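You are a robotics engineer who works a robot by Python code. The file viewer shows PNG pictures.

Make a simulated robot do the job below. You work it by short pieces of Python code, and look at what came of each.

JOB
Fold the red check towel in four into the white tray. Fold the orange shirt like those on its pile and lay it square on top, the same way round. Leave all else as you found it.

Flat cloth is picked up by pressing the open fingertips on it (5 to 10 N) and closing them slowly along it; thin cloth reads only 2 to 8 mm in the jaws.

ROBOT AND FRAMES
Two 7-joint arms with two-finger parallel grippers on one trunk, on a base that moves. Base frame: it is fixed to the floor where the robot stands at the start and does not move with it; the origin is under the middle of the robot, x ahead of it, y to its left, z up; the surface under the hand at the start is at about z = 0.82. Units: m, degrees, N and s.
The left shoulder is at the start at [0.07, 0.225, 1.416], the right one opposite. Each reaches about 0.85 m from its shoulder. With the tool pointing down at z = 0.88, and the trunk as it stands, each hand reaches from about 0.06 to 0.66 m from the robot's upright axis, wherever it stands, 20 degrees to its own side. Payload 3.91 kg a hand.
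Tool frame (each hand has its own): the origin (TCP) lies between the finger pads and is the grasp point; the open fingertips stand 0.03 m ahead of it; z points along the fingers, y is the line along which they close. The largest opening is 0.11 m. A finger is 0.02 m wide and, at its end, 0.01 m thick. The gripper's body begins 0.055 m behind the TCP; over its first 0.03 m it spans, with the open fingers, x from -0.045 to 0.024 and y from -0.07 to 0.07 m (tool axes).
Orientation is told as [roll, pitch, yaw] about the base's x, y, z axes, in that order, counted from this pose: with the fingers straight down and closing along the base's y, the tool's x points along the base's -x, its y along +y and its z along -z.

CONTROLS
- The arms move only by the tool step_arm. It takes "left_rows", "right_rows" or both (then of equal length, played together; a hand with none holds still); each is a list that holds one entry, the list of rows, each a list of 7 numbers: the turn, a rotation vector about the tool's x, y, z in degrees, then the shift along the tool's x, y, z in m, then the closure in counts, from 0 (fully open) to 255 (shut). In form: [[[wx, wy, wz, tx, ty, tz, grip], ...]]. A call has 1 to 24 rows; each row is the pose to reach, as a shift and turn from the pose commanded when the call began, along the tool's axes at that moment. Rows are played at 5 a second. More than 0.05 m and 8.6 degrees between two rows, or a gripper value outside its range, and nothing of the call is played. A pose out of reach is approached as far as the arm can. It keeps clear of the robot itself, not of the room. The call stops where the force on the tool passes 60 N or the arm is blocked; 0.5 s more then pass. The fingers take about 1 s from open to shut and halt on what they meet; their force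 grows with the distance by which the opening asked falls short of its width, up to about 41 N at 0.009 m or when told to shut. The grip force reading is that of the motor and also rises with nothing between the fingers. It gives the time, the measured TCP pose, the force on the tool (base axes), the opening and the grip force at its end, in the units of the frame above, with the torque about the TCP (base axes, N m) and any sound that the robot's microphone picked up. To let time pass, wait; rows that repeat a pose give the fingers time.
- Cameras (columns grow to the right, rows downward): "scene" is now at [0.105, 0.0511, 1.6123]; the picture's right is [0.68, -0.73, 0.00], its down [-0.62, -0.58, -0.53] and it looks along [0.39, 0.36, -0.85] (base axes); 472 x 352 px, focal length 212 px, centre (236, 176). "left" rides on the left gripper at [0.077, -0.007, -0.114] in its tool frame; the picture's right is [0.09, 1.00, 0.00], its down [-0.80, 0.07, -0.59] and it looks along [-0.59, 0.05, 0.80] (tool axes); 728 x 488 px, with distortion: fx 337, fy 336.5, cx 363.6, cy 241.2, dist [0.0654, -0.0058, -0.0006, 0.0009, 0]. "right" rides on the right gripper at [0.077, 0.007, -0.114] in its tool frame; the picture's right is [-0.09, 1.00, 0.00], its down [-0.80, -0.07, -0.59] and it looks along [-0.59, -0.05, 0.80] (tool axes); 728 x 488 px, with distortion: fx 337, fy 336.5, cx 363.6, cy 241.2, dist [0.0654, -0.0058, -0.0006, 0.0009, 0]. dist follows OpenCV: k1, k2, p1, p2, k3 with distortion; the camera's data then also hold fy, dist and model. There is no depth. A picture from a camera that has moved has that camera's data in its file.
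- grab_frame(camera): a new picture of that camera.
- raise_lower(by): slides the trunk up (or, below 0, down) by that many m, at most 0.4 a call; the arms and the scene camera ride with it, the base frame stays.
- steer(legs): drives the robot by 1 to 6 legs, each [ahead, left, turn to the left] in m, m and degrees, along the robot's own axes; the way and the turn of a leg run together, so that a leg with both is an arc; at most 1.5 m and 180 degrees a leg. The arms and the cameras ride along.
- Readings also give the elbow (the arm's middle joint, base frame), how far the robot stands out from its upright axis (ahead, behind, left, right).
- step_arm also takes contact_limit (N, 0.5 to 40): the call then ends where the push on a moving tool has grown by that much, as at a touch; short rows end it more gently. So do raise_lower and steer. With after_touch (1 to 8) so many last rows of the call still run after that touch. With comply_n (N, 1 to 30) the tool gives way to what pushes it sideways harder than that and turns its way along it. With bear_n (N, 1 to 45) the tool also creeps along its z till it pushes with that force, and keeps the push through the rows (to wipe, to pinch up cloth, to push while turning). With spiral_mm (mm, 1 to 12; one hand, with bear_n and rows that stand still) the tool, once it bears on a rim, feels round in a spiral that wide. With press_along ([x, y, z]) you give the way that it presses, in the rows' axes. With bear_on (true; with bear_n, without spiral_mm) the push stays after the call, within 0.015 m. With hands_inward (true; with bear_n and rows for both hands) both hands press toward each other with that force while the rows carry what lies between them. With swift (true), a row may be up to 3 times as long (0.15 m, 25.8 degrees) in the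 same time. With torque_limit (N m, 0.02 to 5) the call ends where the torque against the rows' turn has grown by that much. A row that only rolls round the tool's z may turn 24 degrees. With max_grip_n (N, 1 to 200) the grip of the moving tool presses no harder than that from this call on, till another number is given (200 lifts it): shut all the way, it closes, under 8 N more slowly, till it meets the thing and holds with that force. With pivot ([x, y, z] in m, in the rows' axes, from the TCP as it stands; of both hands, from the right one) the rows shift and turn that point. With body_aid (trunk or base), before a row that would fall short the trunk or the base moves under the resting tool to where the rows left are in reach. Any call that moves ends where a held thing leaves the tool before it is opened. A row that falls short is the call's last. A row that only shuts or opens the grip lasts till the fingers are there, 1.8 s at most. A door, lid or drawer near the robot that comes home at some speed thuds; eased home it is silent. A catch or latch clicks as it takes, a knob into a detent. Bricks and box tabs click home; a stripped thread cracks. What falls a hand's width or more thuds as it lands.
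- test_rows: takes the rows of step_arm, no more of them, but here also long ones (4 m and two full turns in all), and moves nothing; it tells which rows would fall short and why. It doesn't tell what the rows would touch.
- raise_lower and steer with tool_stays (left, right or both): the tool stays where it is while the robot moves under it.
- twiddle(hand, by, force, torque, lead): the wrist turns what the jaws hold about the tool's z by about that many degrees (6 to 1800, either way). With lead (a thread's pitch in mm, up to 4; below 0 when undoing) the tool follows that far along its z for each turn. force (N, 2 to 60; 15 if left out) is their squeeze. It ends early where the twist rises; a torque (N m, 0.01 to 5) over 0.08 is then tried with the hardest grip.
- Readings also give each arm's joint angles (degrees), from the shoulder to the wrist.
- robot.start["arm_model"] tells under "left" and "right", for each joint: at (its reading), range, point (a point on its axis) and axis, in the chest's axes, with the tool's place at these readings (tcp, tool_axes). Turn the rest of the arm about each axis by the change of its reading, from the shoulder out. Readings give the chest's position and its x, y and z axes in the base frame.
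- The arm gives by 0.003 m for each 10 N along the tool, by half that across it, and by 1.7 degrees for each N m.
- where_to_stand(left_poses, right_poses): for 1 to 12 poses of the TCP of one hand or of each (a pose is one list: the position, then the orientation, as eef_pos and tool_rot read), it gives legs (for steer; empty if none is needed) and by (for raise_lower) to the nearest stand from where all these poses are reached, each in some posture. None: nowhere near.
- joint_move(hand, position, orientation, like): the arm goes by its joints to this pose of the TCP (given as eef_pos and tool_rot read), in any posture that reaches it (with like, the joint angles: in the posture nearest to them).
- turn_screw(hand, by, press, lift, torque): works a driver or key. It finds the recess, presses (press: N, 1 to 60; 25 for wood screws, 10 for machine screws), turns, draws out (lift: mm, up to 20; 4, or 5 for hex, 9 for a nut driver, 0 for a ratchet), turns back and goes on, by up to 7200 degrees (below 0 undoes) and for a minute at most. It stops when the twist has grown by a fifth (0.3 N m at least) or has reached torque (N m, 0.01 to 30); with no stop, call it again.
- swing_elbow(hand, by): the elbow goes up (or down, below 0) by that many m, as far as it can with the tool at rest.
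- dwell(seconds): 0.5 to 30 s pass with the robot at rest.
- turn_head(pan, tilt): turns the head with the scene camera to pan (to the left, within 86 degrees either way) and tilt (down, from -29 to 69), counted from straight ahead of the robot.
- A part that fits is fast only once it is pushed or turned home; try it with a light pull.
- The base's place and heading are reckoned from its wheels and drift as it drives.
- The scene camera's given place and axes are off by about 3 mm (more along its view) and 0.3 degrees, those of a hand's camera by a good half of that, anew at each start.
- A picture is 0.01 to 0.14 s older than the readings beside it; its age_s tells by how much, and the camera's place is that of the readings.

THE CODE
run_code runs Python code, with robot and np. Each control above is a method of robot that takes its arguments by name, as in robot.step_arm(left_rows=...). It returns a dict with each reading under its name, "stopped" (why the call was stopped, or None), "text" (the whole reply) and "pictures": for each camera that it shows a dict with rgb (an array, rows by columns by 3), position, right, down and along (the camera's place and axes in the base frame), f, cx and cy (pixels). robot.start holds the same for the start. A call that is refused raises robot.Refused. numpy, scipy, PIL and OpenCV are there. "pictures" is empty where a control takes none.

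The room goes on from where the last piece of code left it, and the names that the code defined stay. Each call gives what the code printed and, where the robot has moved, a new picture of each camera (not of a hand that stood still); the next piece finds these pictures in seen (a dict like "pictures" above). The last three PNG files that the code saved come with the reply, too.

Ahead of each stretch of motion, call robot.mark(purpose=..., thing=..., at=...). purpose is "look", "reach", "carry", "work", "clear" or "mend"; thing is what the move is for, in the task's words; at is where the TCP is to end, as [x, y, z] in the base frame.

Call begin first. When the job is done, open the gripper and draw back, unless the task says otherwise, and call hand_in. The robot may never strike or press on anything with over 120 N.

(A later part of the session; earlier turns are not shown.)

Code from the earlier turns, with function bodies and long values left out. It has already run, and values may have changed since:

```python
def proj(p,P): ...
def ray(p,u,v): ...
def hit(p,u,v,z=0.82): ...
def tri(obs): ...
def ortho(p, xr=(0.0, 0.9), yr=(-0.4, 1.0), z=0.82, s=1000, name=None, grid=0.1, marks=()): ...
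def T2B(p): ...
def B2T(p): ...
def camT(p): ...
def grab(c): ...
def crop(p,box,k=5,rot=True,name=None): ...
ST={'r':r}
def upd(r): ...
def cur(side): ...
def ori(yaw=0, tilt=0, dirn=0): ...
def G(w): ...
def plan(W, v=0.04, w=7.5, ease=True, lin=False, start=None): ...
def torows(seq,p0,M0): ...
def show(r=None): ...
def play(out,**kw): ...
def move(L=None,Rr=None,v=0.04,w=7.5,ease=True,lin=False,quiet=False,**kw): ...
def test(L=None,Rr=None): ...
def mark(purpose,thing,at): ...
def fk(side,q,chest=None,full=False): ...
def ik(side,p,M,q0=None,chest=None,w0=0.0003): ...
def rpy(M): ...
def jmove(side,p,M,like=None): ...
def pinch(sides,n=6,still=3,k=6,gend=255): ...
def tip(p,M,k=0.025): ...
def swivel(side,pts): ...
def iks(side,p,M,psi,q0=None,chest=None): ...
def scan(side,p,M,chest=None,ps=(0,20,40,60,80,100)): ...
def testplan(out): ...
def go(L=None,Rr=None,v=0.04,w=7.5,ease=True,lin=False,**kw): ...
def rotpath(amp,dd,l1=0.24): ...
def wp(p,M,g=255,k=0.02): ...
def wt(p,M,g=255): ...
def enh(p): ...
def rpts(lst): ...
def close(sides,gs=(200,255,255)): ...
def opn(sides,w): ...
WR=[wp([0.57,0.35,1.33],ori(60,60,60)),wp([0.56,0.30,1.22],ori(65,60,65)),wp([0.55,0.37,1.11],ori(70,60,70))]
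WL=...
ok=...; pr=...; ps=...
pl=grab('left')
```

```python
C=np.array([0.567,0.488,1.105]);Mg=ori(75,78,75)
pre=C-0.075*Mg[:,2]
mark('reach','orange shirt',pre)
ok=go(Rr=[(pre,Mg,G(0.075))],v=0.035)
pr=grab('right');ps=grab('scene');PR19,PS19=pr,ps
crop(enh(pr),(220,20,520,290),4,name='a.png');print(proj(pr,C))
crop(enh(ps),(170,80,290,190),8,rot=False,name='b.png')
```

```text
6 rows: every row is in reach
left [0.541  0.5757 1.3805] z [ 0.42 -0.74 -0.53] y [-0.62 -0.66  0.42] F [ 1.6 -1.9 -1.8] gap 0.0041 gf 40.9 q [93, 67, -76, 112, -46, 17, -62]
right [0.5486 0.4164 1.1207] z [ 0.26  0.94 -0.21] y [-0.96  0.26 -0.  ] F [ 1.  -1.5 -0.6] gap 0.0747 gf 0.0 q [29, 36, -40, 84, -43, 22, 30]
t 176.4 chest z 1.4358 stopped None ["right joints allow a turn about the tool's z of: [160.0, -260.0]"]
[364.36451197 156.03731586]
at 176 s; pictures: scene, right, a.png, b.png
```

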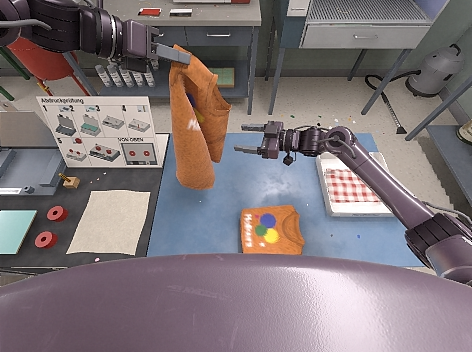

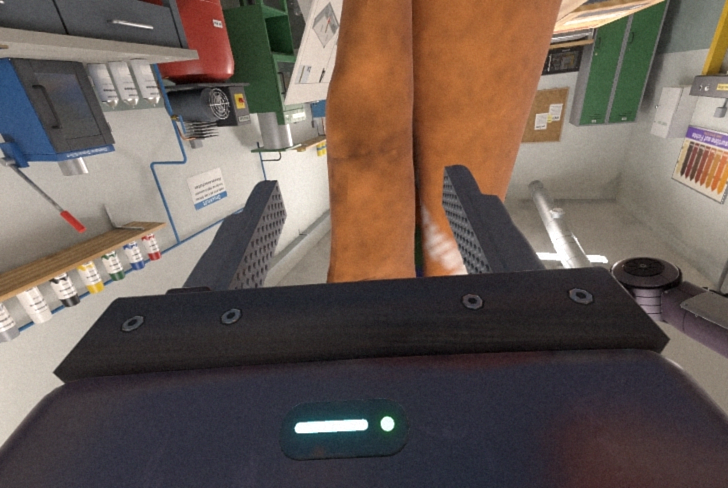

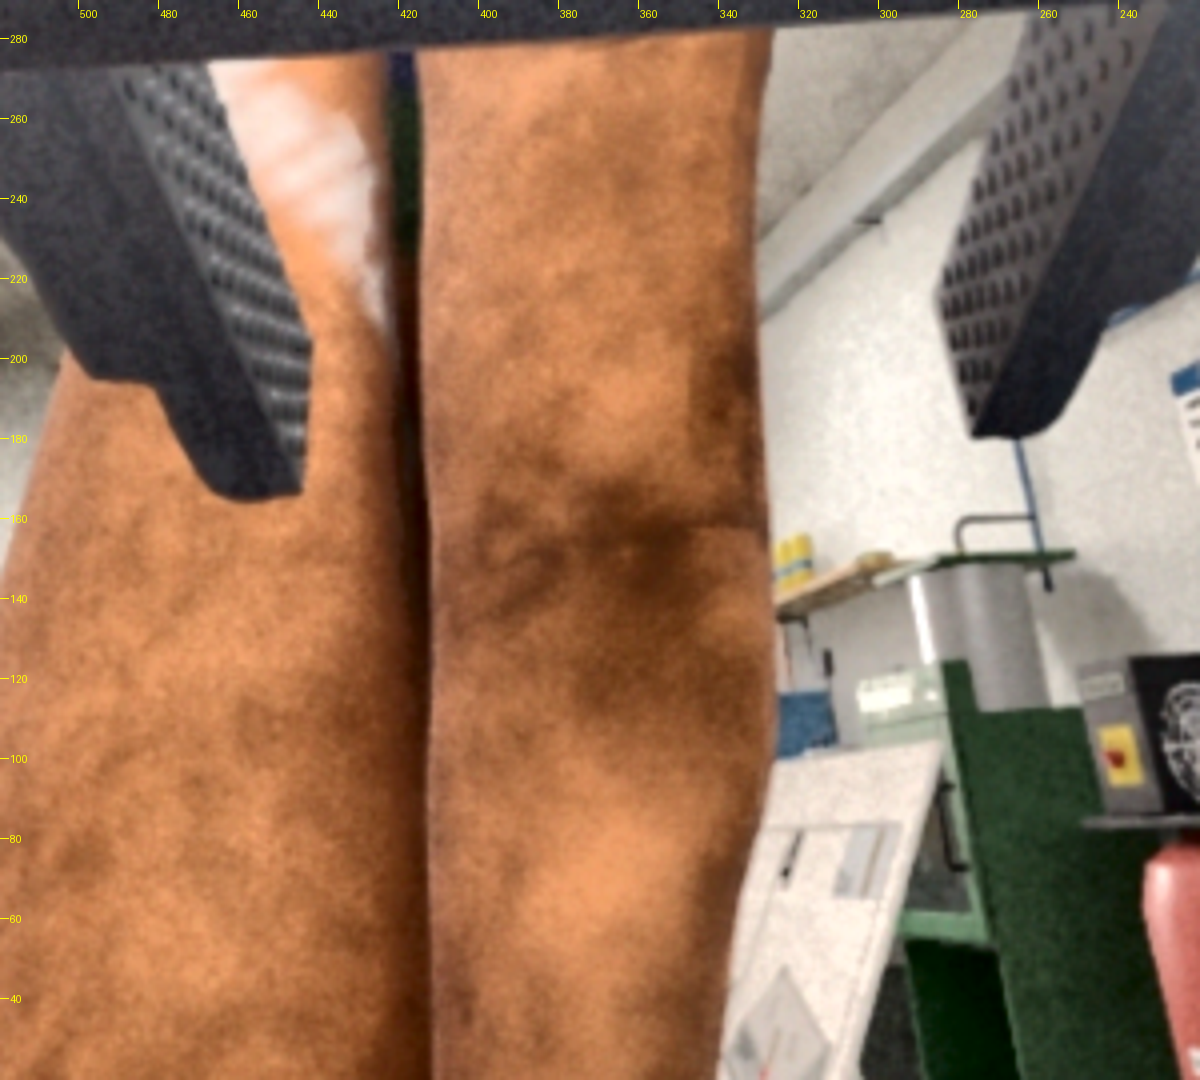

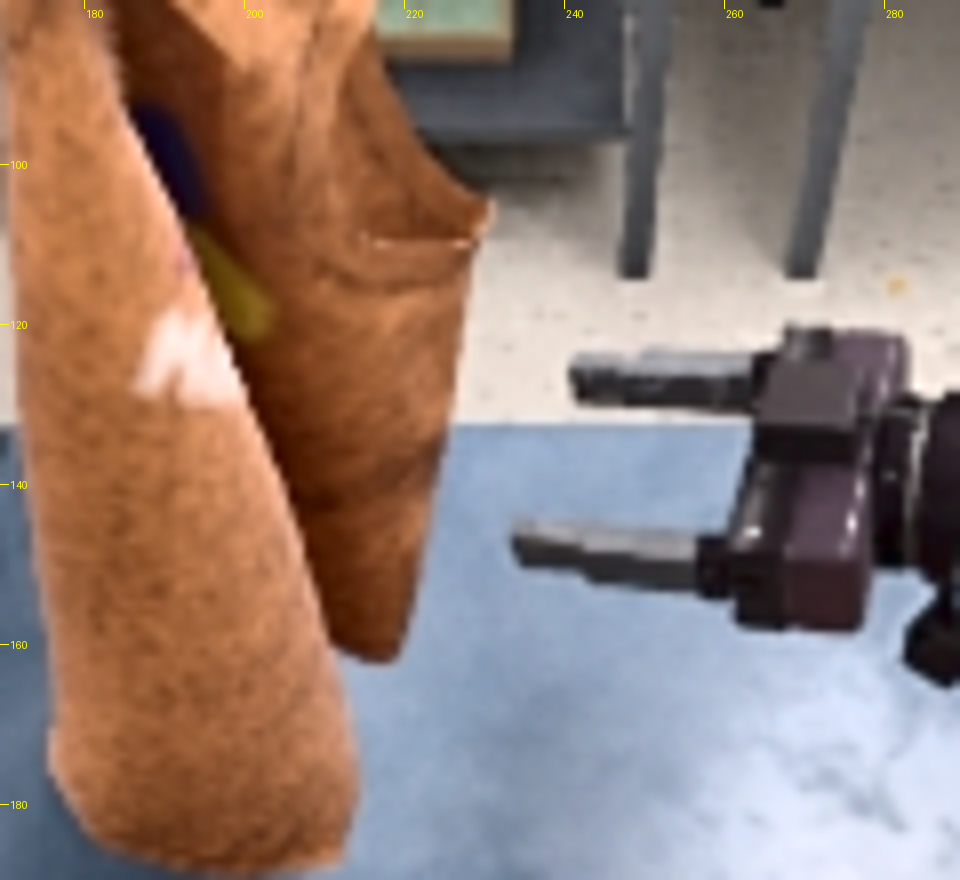

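```python
tcp=C+[-0.003,0,0]-0.005*Mg[:,2]
mark('reach','orange shirt',tcp)
ok=go(Rr=[(tcp,Mg,G(0.072))],v=0.022)
close(['right'],(170,255,255))
pL,ML=cur('left');pR,MR=cur('right');print('grip distance',np.linalg.norm(pL+0.02*ML[:,2]-pR-0.02*MR[:,2]))
WL=[wp([0.55,0.59,1.36],ori(-220,57,-65)),wp([0.55,0.61,1.30],ori(-230,55,-70))]
WR=[wp([0.56,0.39,1.20],ori(78,66,78)),wp([0.55,0.345,1.30],ori(80,52,75))]
mark('work','orange shirt',WR[-1][0])
if ST['r']['right_finger_gap']>0.0015:
    ok=go(L=WL,Rr=WR,v=0.025)
    ps=grab('scene');crop(enh(ps),(120,40,330,220),6,rot=False,name='a.png')
```

```text
5 rows: every row is in reach
left [0.5408 0.5761 1.3806] z [ 0.42 -0.74 -0.53] y [-0.62 -0.66  0.42] F [ 1.5 -1.5 -2.1] gap 0.0041 gf 41.1 q [93, 67, -76, 112, -46, 17, -62]
right [0.5623 0.484  1.1056] z [ 0.25  0.95 -0.21] y [-0.97  0.25  0.  ] F [ 1.  -1.9  0. ] gap 0.0718 gf 0.1 q [33, 26, -45, 76, -41, 18, 27]
t 178.0 chest z 1.4358 stopped None ["right joints allow a turn about the tool's z of: [180.0, -260.0]"]
left [0.5408 0.5762 1.3805] z [ 0.42 -0.74 -0.53] y [-0.62 -0.66  0.42] F [ 1.3 -1.5 -2.2] gap 0.0041 gf 41.1 q [93, 67, -76, 112, -46, 17, -62]
right [0.562  0.484  1.1064] z [ 0.25  0.94 -0.21] y [-0.97  0.26 -0.  ] F [ 1.6 -1.9  0. ] gap 0.0033 gf 33.3 q [33, 26, -45, 76, -41, 18, 27]
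t 180.8 chest z 1.4358 stopped None ["right joints allow a turn about the tool's z of: [180.0, -260.0]"]
grip distance 0.27465117697559166
13 rows: every row is in reach
left [0.5437 0.6246 1.3115] z [ 0.28 -0.77 -0.57] y [-0.81 -0.51  0.28] F [ 0.9 -3.7 -1.4] gap 0.0041 gf 41.2 q [89, 69, -82, 104, -47, 29, -91]
right [0.5453 0.3286 1.311 ] z [ 0.2   0.76 -0.61] y [-0.98  0.21 -0.07] F [ 1.4  1.7 -2.5] gap 0.0033 gf 33.4 q [63, 52, -43, 99, -73, 16, 55]
t 184.1 chest z 1.4357 stopped None ["left joints allow a turn about the tool's z of: [80.0, -270.0]", "right joints allow a turn about the tool's z of: [120.0, -240.0]"]
at 184 s; pictures: scene, right, left, a.png
```

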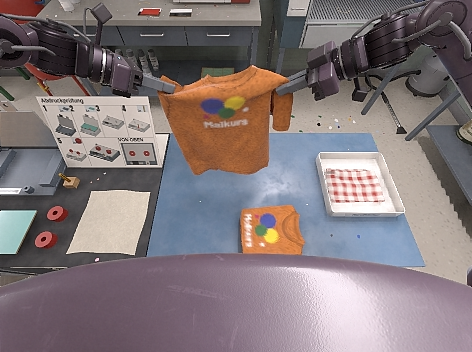

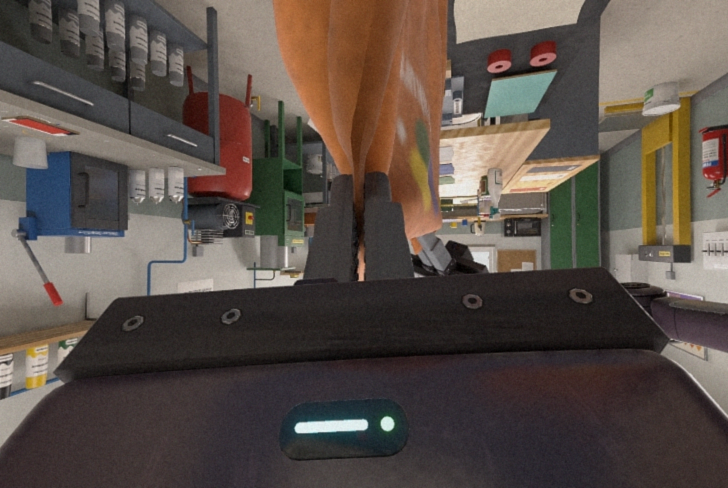

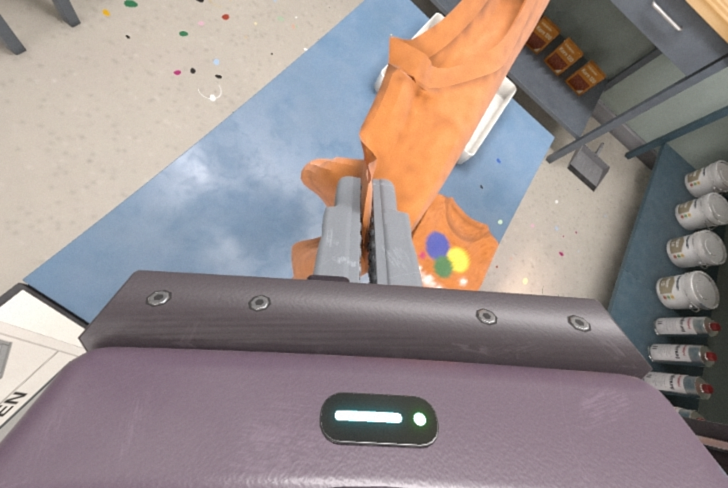

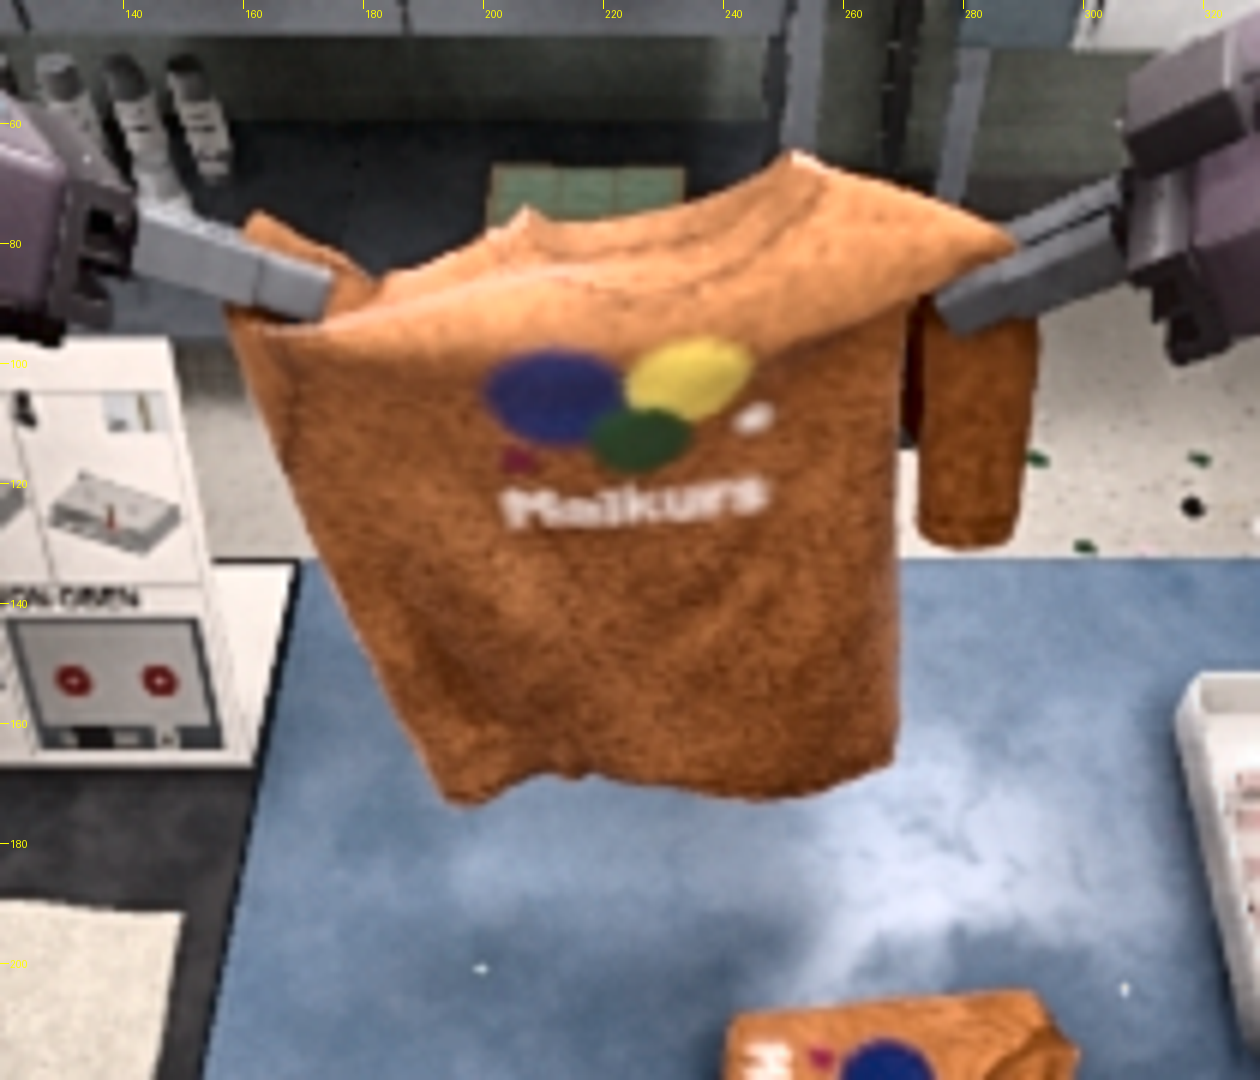

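```python
ph=np.radians(10);a_=np.array([np.sin(ph),-np.cos(ph),0]);b_=np.array([np.cos(ph),np.sin(ph),0])
H=np.array([0.558,0.62,0])
def pair(s,z,h=0.135): 
    c=H+s*a_+[0,0,z];return c-h*b_,c+h*b_
ch=[0.0047,0.449,1.275]
for s,z,oL,oR in((-0.07,1.22,ori(-215,50,-50),ori(160,58,55)),(0.2,1.03,ori(-230,42,-40),ori(175,48,50)),(0.385,0.855,ori(-250,15,-20),ori(190,42,35))):
    l,r_=pair(s,z);print('L',np.round(l,3));scan('left',tip(l,oL,0.02),oL,chest=ch,ps=(40,60,80,100,115))
    print('R',np.round(r_,3));scan('right',tip(r_,oR,0.02),oR,chest=ch,ps=(20,50,80,100))
```

```text
L [0.413 0.665 1.22 ]
   psi 40 [ 26  63  23 133 -93  16 -73] err 0.00 margin -9
   psi 60 [ 176  102 -137  135  -74   23  -71] err 0.00 margin -6
   psi 80 [  66   75  -57  130  128 -179 -252] err 0.00 margin -80
   psi 100 [ 224   63 -206  138  -31   31  -62] err 0.00 margin -59
   psi 115 [ 34 130 -24 138 -14  33 -58] err 0.00 margin 6
R [0.679 0.712 1.22 ]
   psi 20 [ 76 -22 -26  39 -47 -41 -66] err 0.00 margin 1
   psi 50 [ 86 -16 -50  37 -50 -20 -43] err 0.00 margin 7
   psi 80 [ 96 -12 -76  40 -45  -2 -20] err 0.00 margin 11
   psi 100 [103 -11 -93  44 -37   8  -5] err 0.00 margin 12
L [0.46 0.4  1.03]
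   psi 40 [  38    8  -66  114  113 -107   96] err 0.00 margin -29
   psi 60 [ 57  28 -61 120 -75 -46 -74] err 0.00 margin 9
   psi 80 [ 76  32 -82 121 -62 -38 -66] err 0.00 margin 22
   psi 100 [ 277  149 -283  122  -50  -31  -57] err 0.00 margin -136
   psi 115 [ 111   26 -116  123  -40  -27  -50] err 0.00 margin 21
R [0.726 0.446 1.03 ]
   psi 20 [ 55   6 -20  55 -61 -37 -91] err 0.00 margin 23
   psi 50 [ 65  16 -49  57 -56 -16 -72] err 0.00 margin 28
   psi 80 [ 79  22 -80  61 -43   1 -52] err 0.00 margin 41
   psi 100 [  90   22 -102   64  -31    9  -37] err 0.00 margin 45
L [0.492 0.217 0.855]
   psi 40 [ 55 -27 -62  35 -59 -57 230] err 0.00 margin -58
   psi 60 [ 64 -29 -78  30 -64 -40 244] err 0.00 margin -72
   psi 80 [ 70 -32 -94  29 -65 -22 256] err 0.00 margin -84
   psi 100 [  76  -34 -111   31  -63   -6  268] err 0.00 margin -96
   psi 115 [  81  -35 -123   35  -59    5  278] err 0.00 margin -106
R [0.758 0.264 0.855]
   psi 20 [  51   12  -14   30  -43  -28 -146] err 0.00 margin 26
   psi 50 [  58   18  -45   29  -44  -10 -121] err 0.00 margin 27
   psi 80 [ 65  22 -77  34 -36   6 -96] err 0.00 margin 32
   psi 100 [ 71  23 -99  38 -26  13 -78] err 0.00 margin 36
at 184 s; pictures: none, as the robot has not moved
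```

```python
H=np.array([0.553,0.65,0])
def iks2(side,p,M,q0,chest):
    best=None
    for psi in(30,50,70,90,105):
        q,e,m=iks(side,p,M,psi,q0=np.array(q0,float),chest=chest)
        if e<0.02: print('   psi',psi,np.round(q).astype(int),'margin %.0f'%m)
for s,z,oL,oR in((-0.045,1.22,ori(-215,45,-50),ori(160,60,55)),(0.385,0.86,ori(-245,33,-70),ori(190,42,35))):
    l,r_=pair(s,z);print('L',np.round(l,3));iks2('left',tip(l,oL,0.02),oL,[70,40,-80,90,-50,0,-80],ch)
    print('R',np.round(r_,3));iks2('right',tip(r_,oR,0.02),oR,[70,0,-60,40,-45,0,-50],ch)
WL=[];WR=[]
c0=np.array([0.55,0.478,1.30]);c1=H-0.045*a_+[0,0,1.38]
for f in np.linspace(0,1,6)[1:]:
    an=np.radians(-90+100*f);b=np.array([np.cos(an),np.sin(an),0]);c=c0+(c1-c0)*f
    WL.append(wp(c-0.134*b,ori(-230+15*f,55-10*f,-70+20*f)));WR.append(wp(c+0.134*b,ori(80+80*f,52+8*f,75-20*f)))
testplan(plan({'left':WL,'right':WR},v=0.03,w=6))
```

```text
L [0.412 0.671 1.22 ]
   psi 30 [  42   55   14  130 -108   12  -73] margin -24
   psi 50 [ 32  72  14 132 -90  20 -72] margin -6
   psi 70 [132  93 -96 134 -70  26 -69] margin 10
   psi 90 [ 44 108 -18 135 -49  31 -64] margin 9
   psi 105 [ 36 121 -17 136 -32  34 -60] margin 8
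R [0.678 0.718 1.22 ]
   psi 30 [ 78 -19 -35  40 -47 -33 -58] margin 4
   psi 50 [ 85 -15 -51  40 -48 -20 -43] margin 8
   psi 70 [ 91 -12 -68  41 -45  -8 -28] margin 11
   psi 90 [ 98 -11 -85  44 -38   2 -12] margin 12
   psi 105 [104 -11 -98  46 -31   8   0] margin 12
L [0.487 0.247 0.86 ]
   psi 30 [  38   -4  -52   68  -54  -44 -135] margin 19
   psi 50 [  49    1  -68   69  -52  -32 -120] margin 24
   psi 70 [  61    2  -85   70  -47  -21 -105] margin 25
   psi 90 [  73    1 -102   72  -39  -11  -91] margin 24
   psi 105 [  81   -2 -114   73  -32   -5  -80] margin 21
R [0.753 0.294 0.86 ]
   psi 30 [  50   13  -25   36  -43  -25 -134] margin 34
   psi 50 [  55   18  -46   36  -43  -13 -117] margin 34
   psi 70 [  61   21  -67   38  -38   -2 -101] margin 36
   psi 90 [ 68  23 -89  42 -30   6 -83] margin 40
   psi 105 [  74   23 -105   44  -23   11  -70] margin 42
17 rows: every row is in reach
at 186 s; pictures: scene
```

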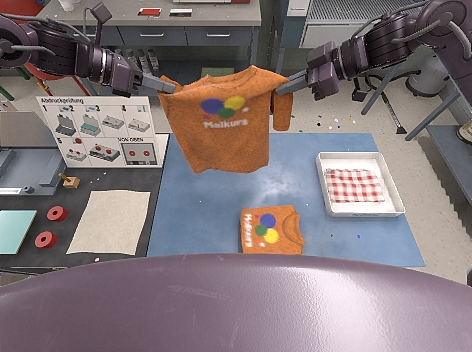

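```python
mark('work','orange shirt',WR[-1][0])
ok=go(L=WL,Rr=WR,v=0.03,w=6)
if ok:
    upd(robot.raise_lower(by=-0.13));show()
    ps=grab('scene');crop(enh(ps),(60,0,300,230),4,rot=False,name='a.png')
```

```text
17 rows: every row is in reach
left [0.4053 0.6836 1.3939] z [ 0.46 -0.54 -0.71] y [-0.62 -0.76  0.18] F [ 5.4 -0.6 -2.1] gap 0.0041 gf 41.3 q [100, 93, -65, 134, -68, 26, -67]
right [0.6675 0.7043 1.3909] z [ 0.5   0.71 -0.5 ] y [-0.06 -0.55 -0.83] F [-4.7 -1.5 -0.9] gap 0.003 gf 33.4 q [95, -9, -77, 47, -42, -4, -19]
t 189.5 chest z 1.4356 stopped None ["left joints allow a turn about the tool's z of: [100.0, -240.0]", "right joints allow a turn about the tool's z of: [150.0, -180.0]"]
left [0.405  0.6842 1.2648] z [ 0.46 -0.54 -0.71] y [-0.62 -0.76  0.18] F [ 6.3  1.2 -1.6] gap 0.0041 gf 41.4 q [107, 92, -71, 134, -68, 26, -68]
right [0.6666 0.7043 1.2614] z [ 0.5   0.71 -0.5 ] y [-0.06 -0.55 -0.83] F [-3.9 -1.4 -1.3] gap 0.003 gf 32.9 q [96, -9, -78, 47, -42, -3, -17]
t 191.7 chest z 1.3061 stopped None []
at 192 s; pictures: scene, right, left, a.png
```

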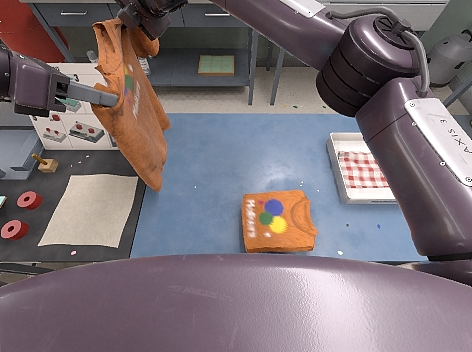

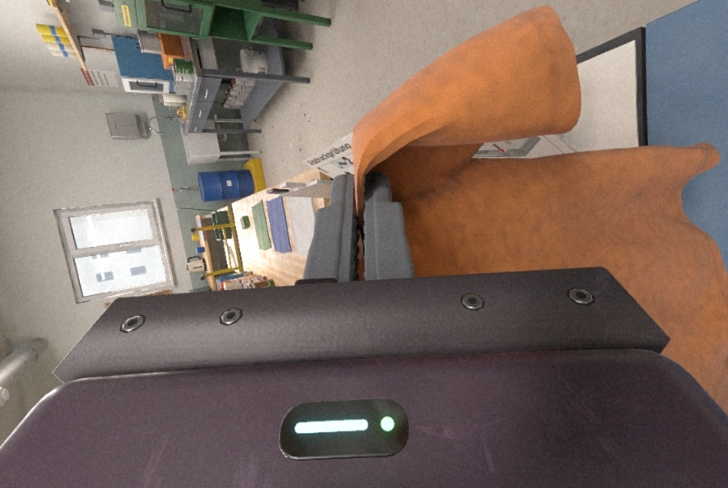

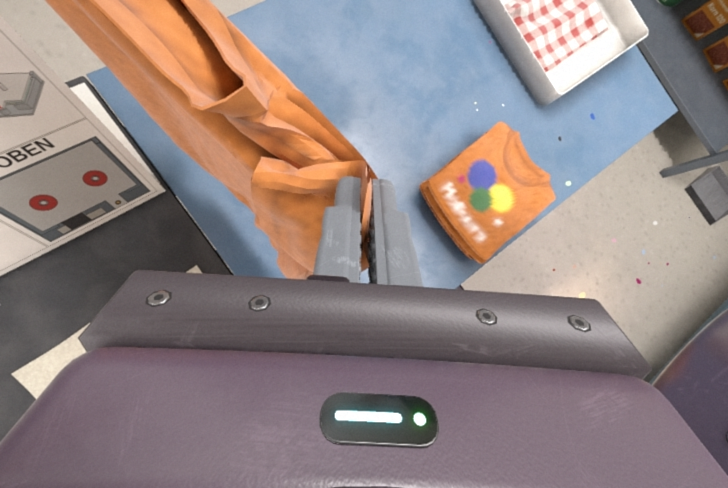

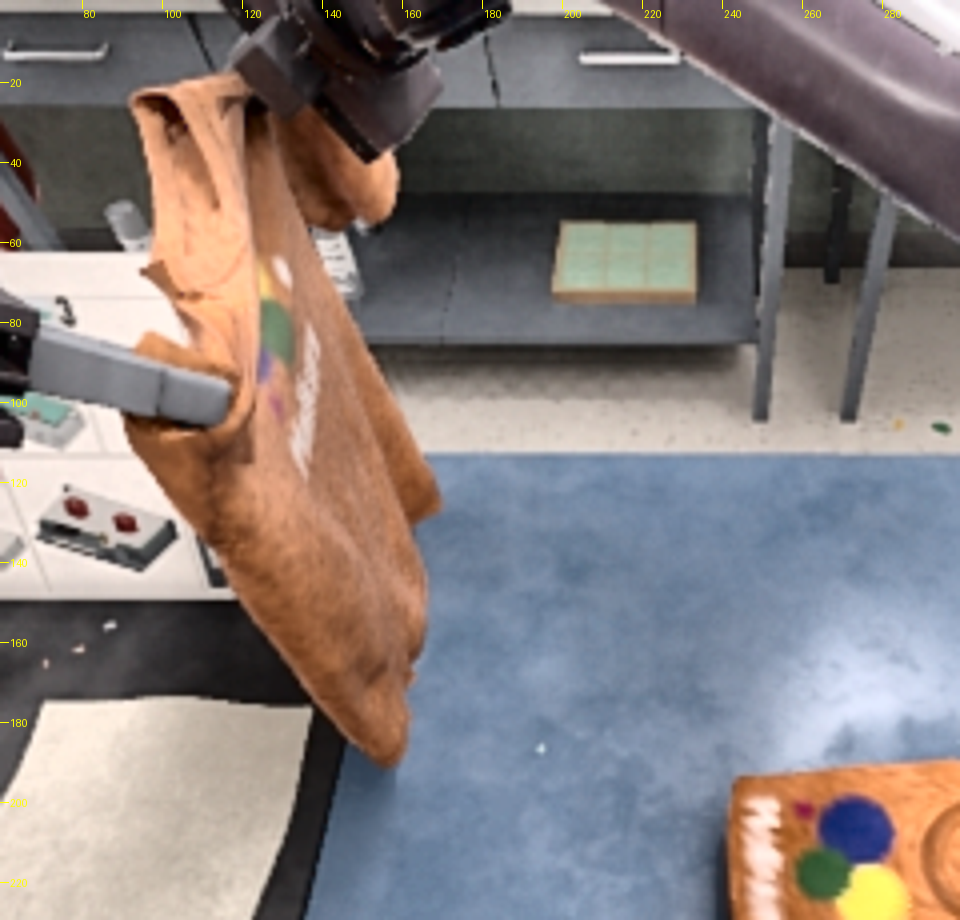

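```python
pr=grab('right');pl=grab('left')
print('far hem',tri([(pr,719,153),(ps,169.5,126)]))
print('far sleeve end',tri([(pr,565,70),(ps,152,50)]))
print('near hem',[np.round(hit(ps,156,191,z),3) for z in(0.84,0.86,0.88)])
crop(enh(pr),(440,0,728,400),3,rot=False,name='a.png')
```

```text
far hem (array([0.6747192 , 0.69945278, 0.90563425]), [array([-2.7,  0.6]), array([0.4, 0. ])])
far sleeve end (array([0.72366383, 0.68569268, 1.15605576]), [array([-11.9,   4.6]), array([1.8, 0.7])])
near hem [array([0.438, 0.727, 0.84 ]), array([0.428, 0.719, 0.86 ]), array([0.419, 0.71 , 0.88 ])]
at 192 s; pictures: a.png
```

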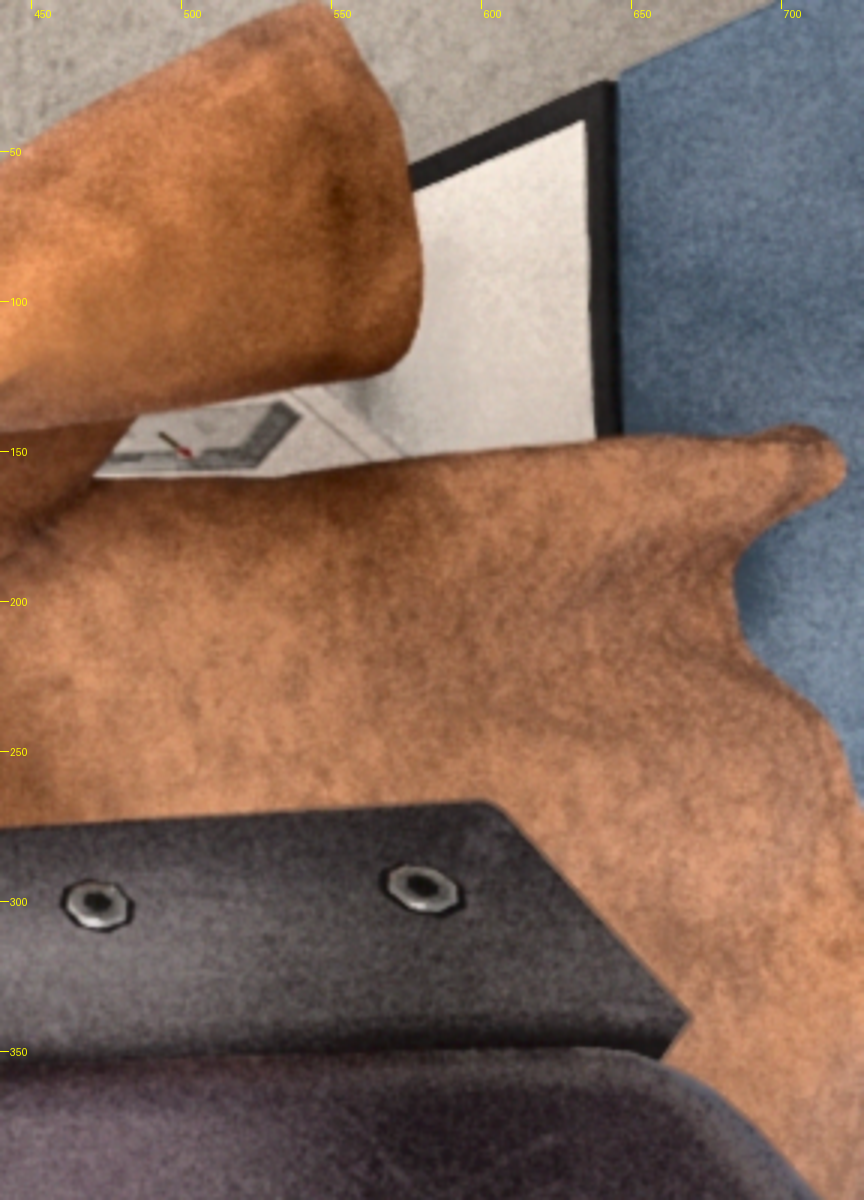

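```python
path=[(-0.04,1.205),(0.0,1.165),(0.10,1.10),(0.21,1.005),(0.30,0.925),(0.378,0.864)]
WL=[];WR=[]
for i,(s,z) in enumerate(path):
    f=(i+0.3)/5.3;l,r_=pair(s,z,0.129+0.002*f)
    WL.append(wp(l+[0,0,0.004*f],ori(-215-30*f,45-12*f,-50-20*f)));WR.append(wp(r_,ori(160+30*f,60-18*f,55-20*f)))
mark('work','orange shirt',WR[-1][0])
ok=go(L=WL,Rr=WR,v=0.028,w=6)
if ok:
    ps=grab('scene');pr=grab('right');pl=grab('left')
    ortho(enh(ps),xr=(0.33,0.86),yr=(0.12,0.80),s=2000,z=0.828,name='a.png',grid=0.05)
```

```text
23 rows: every row is in reach
left [0.4833 0.2635 0.8836] z [ 0.19 -0.51 -0.84] y [-0.91 -0.41  0.04] F [ 5.8  0.  -1.8] gap 0.0041 gf 40.6 q [70, 1, -103, 70, -37, -12, -94]
right [0.7357 0.292  0.8751] z [ 0.54  0.39 -0.74] y [ 0.26 -0.92 -0.29] F [-3.3 -0.5  1.1] gap 0.003 gf 33.8 q [73, 22, -110, 44, -17, 11, -66]
t 197.2 chest z 1.3045 stopped None ["left joints allow a turn about the tool's z of: [120.0, -200.0]", "right joints allow a turn about the tool's z of: [330.0, -140.0]"]
at 198 s; pictures: scene, right, left, a.png
```

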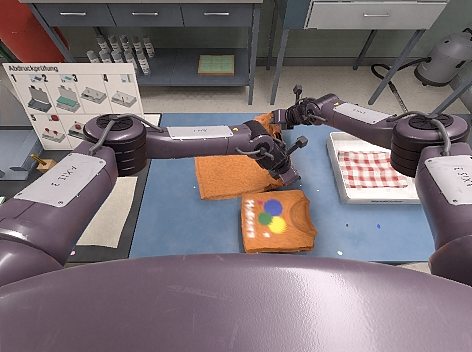

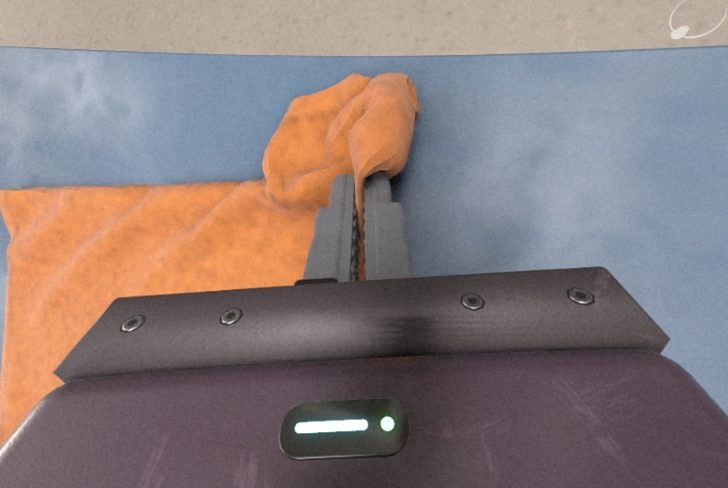

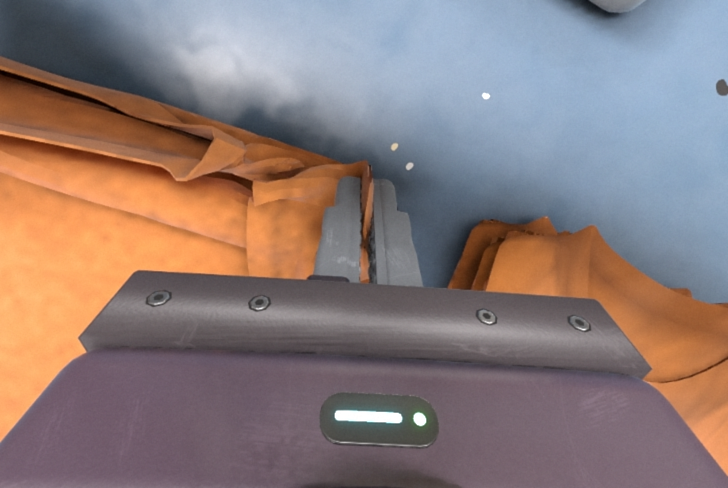

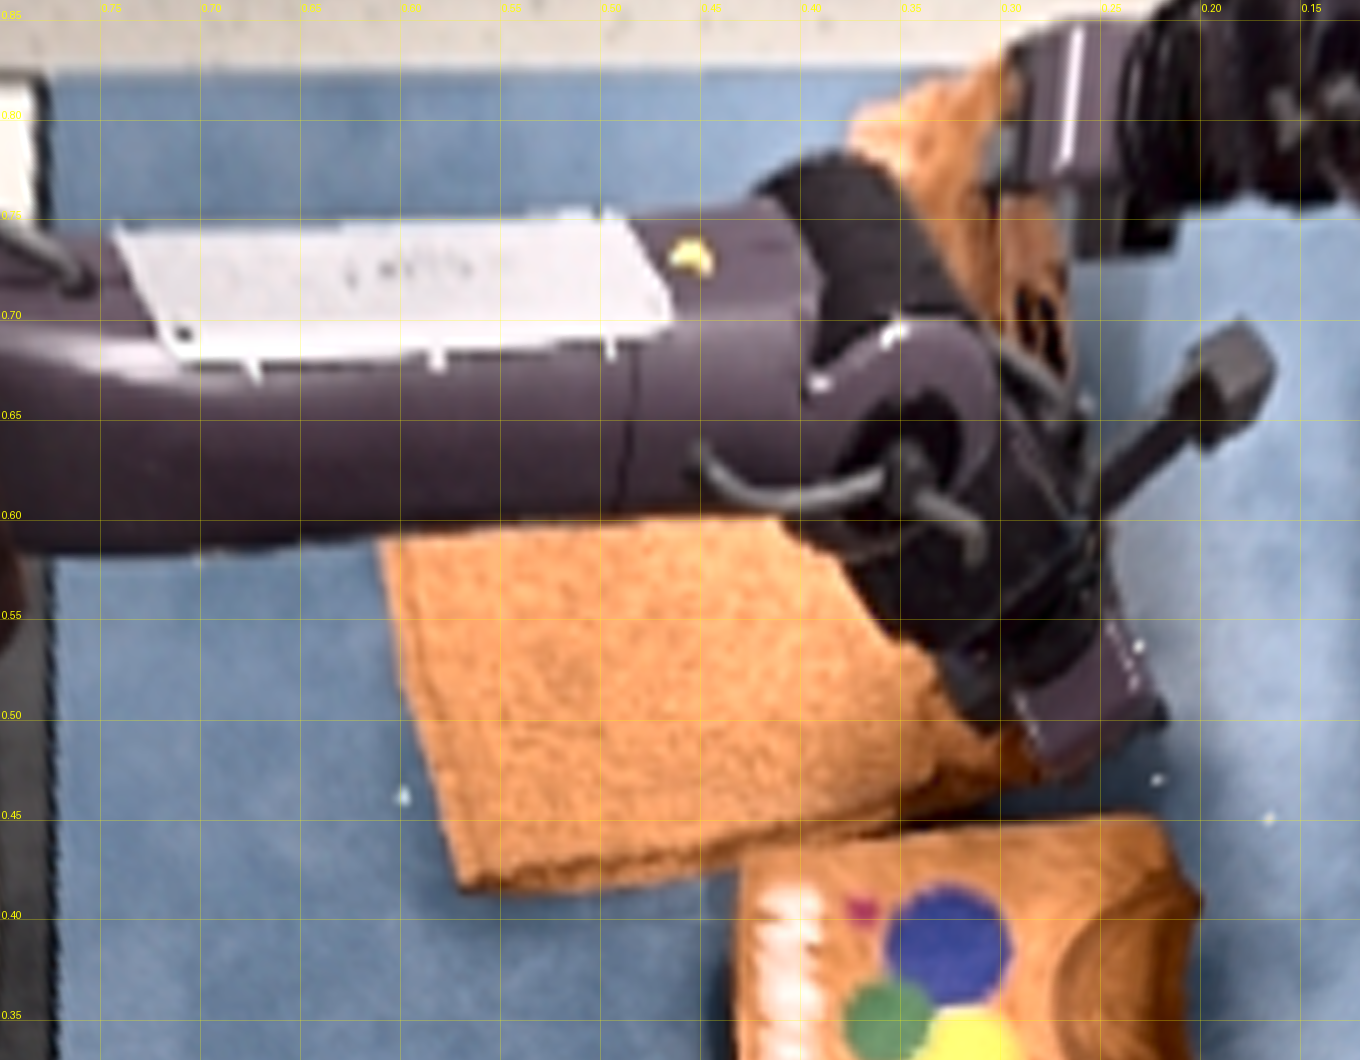

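```python
pL,ML=cur('left')
print('far hem corner',hit(pr,0,192,0.826),hit(pr,100,187,0.826),hit(pr,260,180,0.826))
mark('clear','orange shirt',[0.60,0.58,0.97])
move(L=[(pL+[0.01,0,0],ML,255)],quiet=True)
opn(['left'],0.035);pL,ML=cur('left')
ok=go(L=[(pL-0.06*ML[:,2],ML,G(0.04)),([0.52,0.42,0.99],ori(-185,22,-65),G(0.05)),([0.60,0.58,0.98],ori(-100,5,-60),G(0.06))],v=0.035,w=8)
ps=grab('scene');pr=grab('right');pl=grab('left');PS20,PR20,PL20=ps,pr,pl
ortho(enh(ps),xr=(0.33,0.86),yr=(0.12,0.80),s=2000,z=0.828,name='a.png',grid=0.05)
ortho(enh(pl),xr=(0.33,0.86),yr=(0.12,0.80),s=2000,z=0.828,name='b.png',grid=0.05)
```

```text
far hem corner [0.70498588 0.6405493  0.826     ] [0.72652257 0.5253718  0.826     ] [0.75147391 0.38533638 0.826     ]
22 rows: every row is in reach
left [0.6001 0.5804 0.9797] z [ 0.04 -0.08 -1.  ] y [ 0.98 -0.17  0.05] F [ 0.   0.9 -1.6] gap 0.0585 gf 0.1 q [90, 21, -103, 64, -74, 7, 33]
right [0.7358 0.2929 0.8746] z [ 0.55  0.39 -0.74] y [ 0.26 -0.92 -0.29] F [ 0.4 -0.1 -1.6] gap 0.003 gf 33.1 q [72, 22, -110, 43, -17, 12, -66]
t 205.3 chest z 1.3071 stopped None ["left joints allow a turn about the tool's z of: [230.0, -140.0]"]
at 205 s; pictures: scene, left, a.png, b.png
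```

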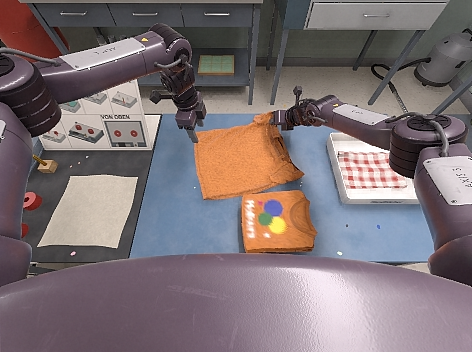

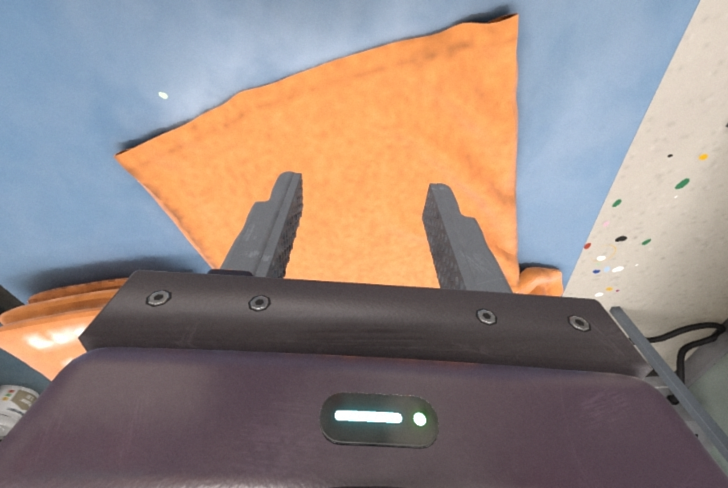

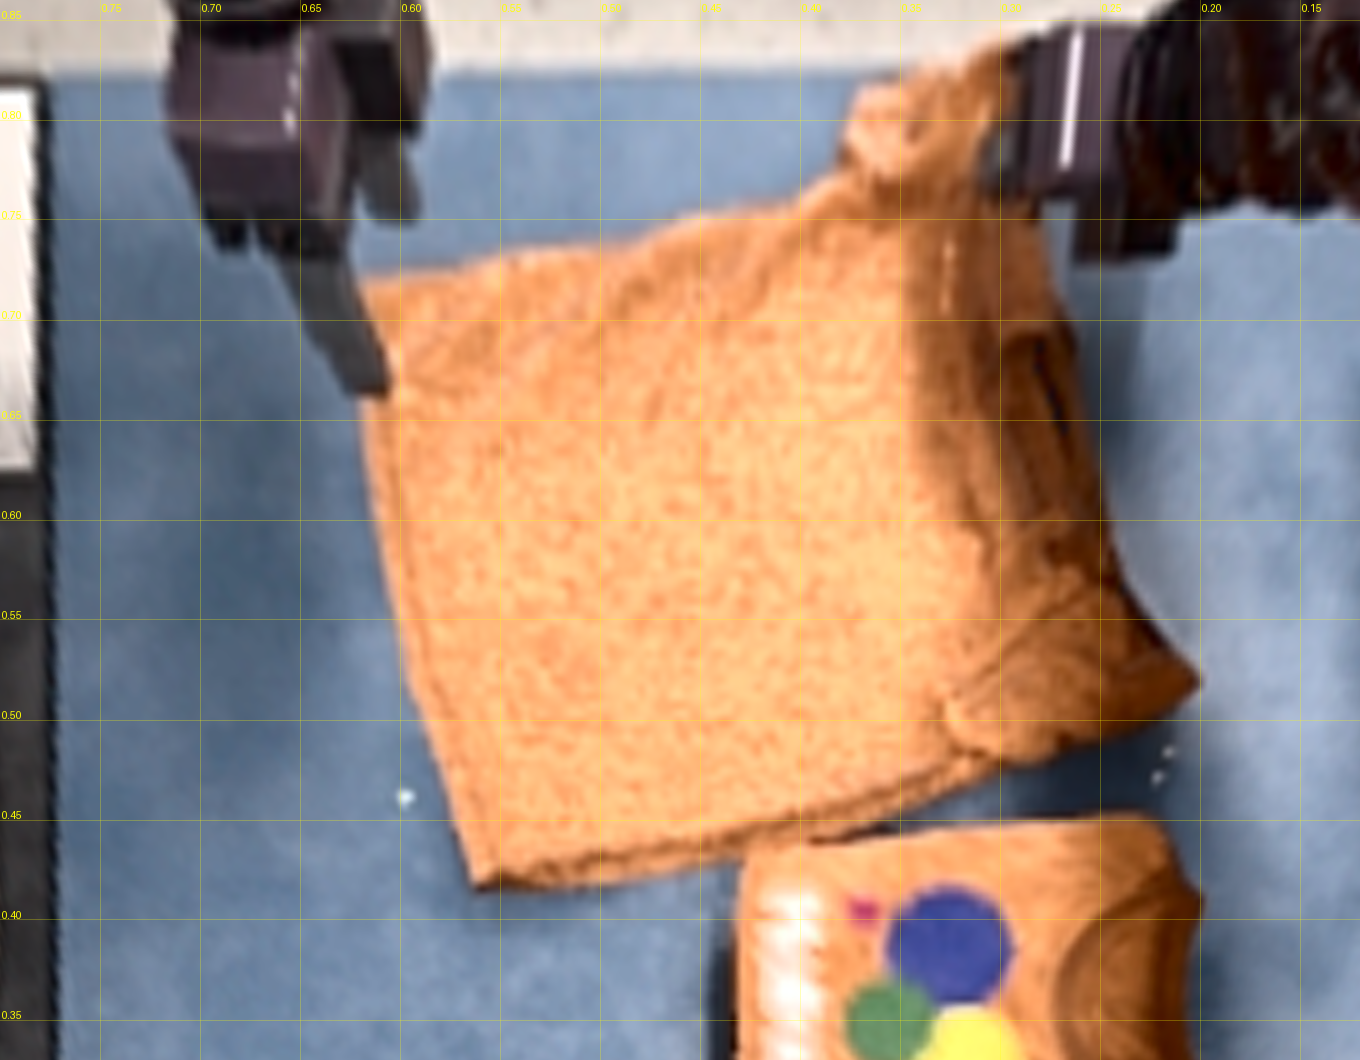

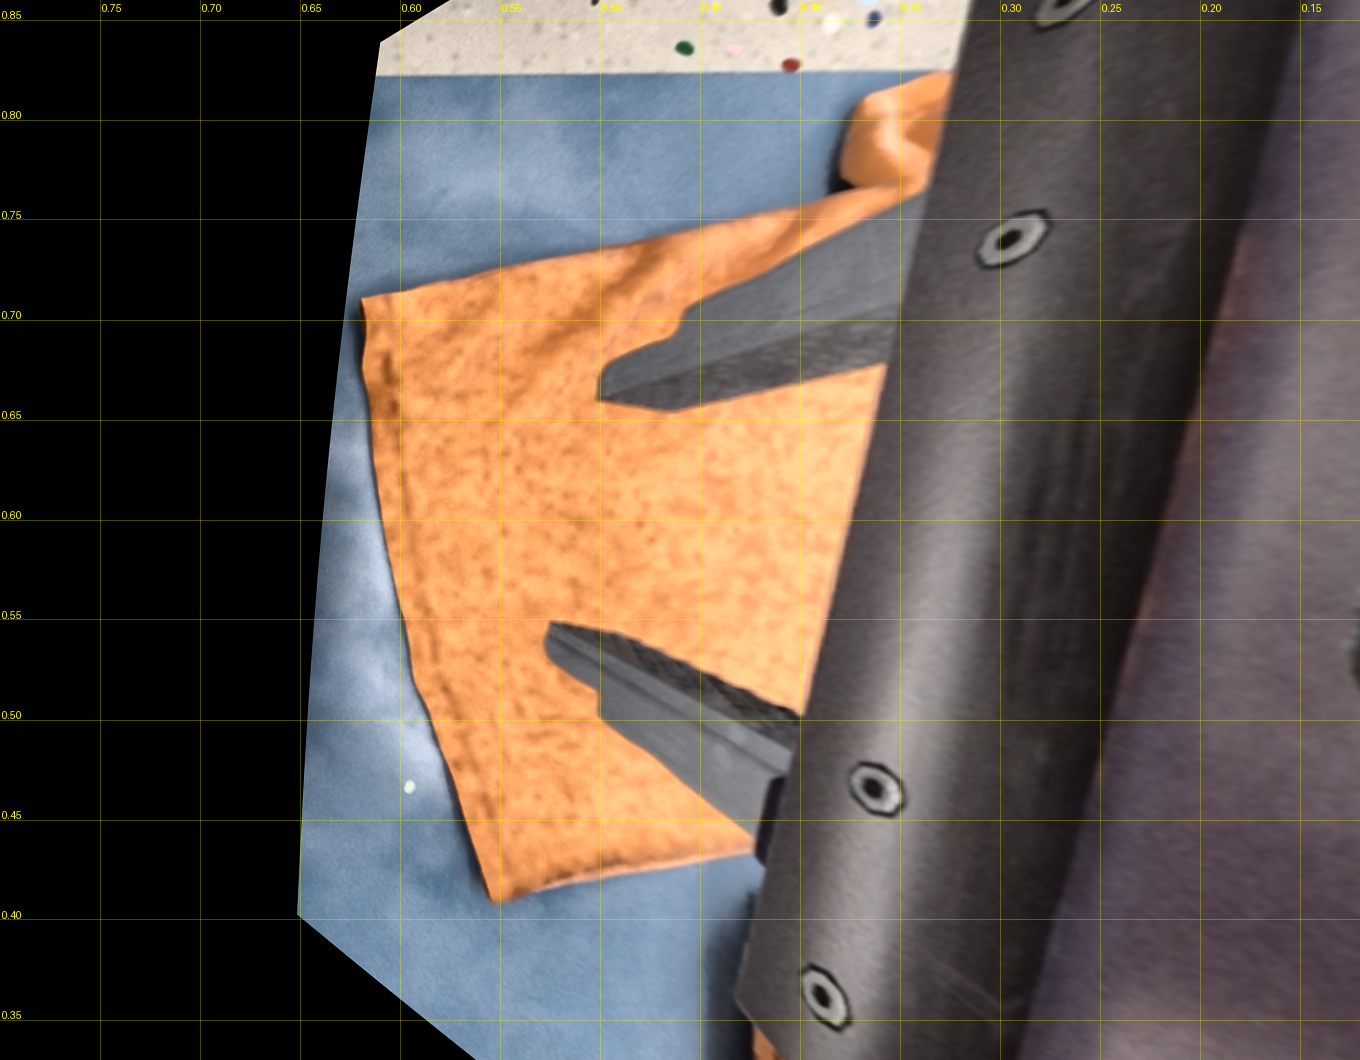

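```python
ML=ori(-80,3,10)
mark('reach','orange shirt',[0.702,0.597,0.853])
ok=go(L=[([0.698,0.597,1.01],ML,G(0.034))],v=0.035)
if ok:
    upd(robot.raise_lower(by=-0.115,tool_stays='right'));show()
    pl=grab('left');ortho(enh(pl),xr=(0.6,0.76),yr=(0.5,0.68),s=6000,z=0.826,name='a.png',grid=0.02,marks=[(0.702,0.597)])
```

```text
5 rows: left hand would fall short: row 5 (row 5: joint 3 at its end (1 is at the shoulder); short by 0.012 m and 2.0 degrees; another posture of the arm reaches the last pose; with body_aid the robot looks for a place from which the rows are in reach)
at 205 s; pictures: scene
```

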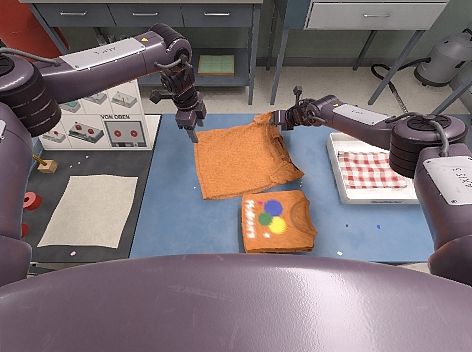

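```python
c=B2T(ST['r']['chest position']);print(c)
for cz in(1.19,1.15):
  for M_ in(ori(-80,3,10),):
    print(cz)
    for psi in(0,20,45,70,90):
        q,e,m=iks('left',np.array([0.702,0.597,0.852]),M_,psi,q0=np.array([65,0+psi*0.1,-psi-2,30,-psi*0.7,-80+psi*0.8,-70+psi]),chest=[c[0],c[1],cz]);print('  ',psi,np.round(q),round(e,3),round(m))
print(swivel('left',fk('left',ST['r']['left_joint angles'],full=True)[2]))
```

```text
[0.0060594  0.44736836 1.3071    ]
1.19
   0 [ 60.  -8.  -5.  31.  24. -88. -94.] 0.0 15
   20 [ 73.  -1. -13.   8. -44. -73. -31.] 0.0 6
   45 [ 73.  -1. -13.   8. -44. -73. -31.] 0.0 6
   70 [ 73.  -1. -13.   8. -44. -73. -31.] 0.0 6
   90 [ 83.  -2. -91.   8. -75.  -2.  21.] 0.237 6
1.15
   0 [ 58.  -5.  -3.  40.  -9. -95. -66.] 0.0 18
   20 [ 77.  -0. -12.   8. -53. -76. -24.] 0.0 6
   45 [ 77.  -0. -12.   8. -53. -76. -24.] 0.0 6
   70 [ 77.  -0. -12.   8. -53. -76. -24.] 0.0 6
   90 [ 86.  -2. -90.   8. -79.  -2.  21.] 0.214 5
101.03809815374234
at 205 s; pictures: none, as the robot has not moved
```

```python
def simj(side,q1):
    q0=np.array(ST['r'][side+'_joint angles'],float)
    for f in np.linspace(0,1,7):
        p,M,pts=fk(side,q0+(q1-q0)*f,full=True)
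        print('  tip',np.round(p+0.03*M[:,2],3),'z',np.round(M[:,2],2),'cam',np.round(p+M@[0.09,0,-0.114],2),'elbow',np.round(pts[3],2))
ML=ori(-80,2,10);pre=np.array([0.698,0.597,0.99])
q1,e,m=iks('left',pre,ML,8,q0=np.array([60,-6,-8,31,-10,-85,-60.]));print(np.round(q1),e,m)
simj('left',q1)
```

```text
[ 72.  -1.  -8.  13. -48. -80. -29.] 1.1169601886349813e-12 11.376389790019063
  tip [0.598 0.576 0.951] z [ 0.04 -0.07 -1.  ] cam [0.61 0.67 1.09] elbow [0.36 0.76 1.3 ]
  tip [0.689 0.532 1.013] z [ 0.32 -0.15 -0.94] cam [0.66 0.64 1.14] elbow [0.36 0.74 1.29]
  tip [0.756 0.526 1.07 ] z [ 0.51 -0.15 -0.85] cam [0.7  0.64 1.19] elbow [0.37 0.72 1.28]
  tip [0.794 0.551 1.096] z [ 0.58 -0.08 -0.81] cam [0.71 0.65 1.21] elbow [0.37 0.71 1.27]
  tip [0.798 0.585 1.08 ] z [ 0.53  0.   -0.85] cam [0.72 0.67 1.2 ] elbow [0.37 0.69 1.26]
  tip [0.767 0.606 1.026] z [ 0.34  0.04 -0.94] cam [0.7  0.69 1.16] elbow [0.37 0.68 1.25]
  tip [0.699 0.597 0.96 ] z [ 0.03  0.01 -1.  ] cam [0.68 0.68 1.1 ] elbow [0.36 0.66 1.23]
at 205 s; pictures: none, as the robot has not moved
```

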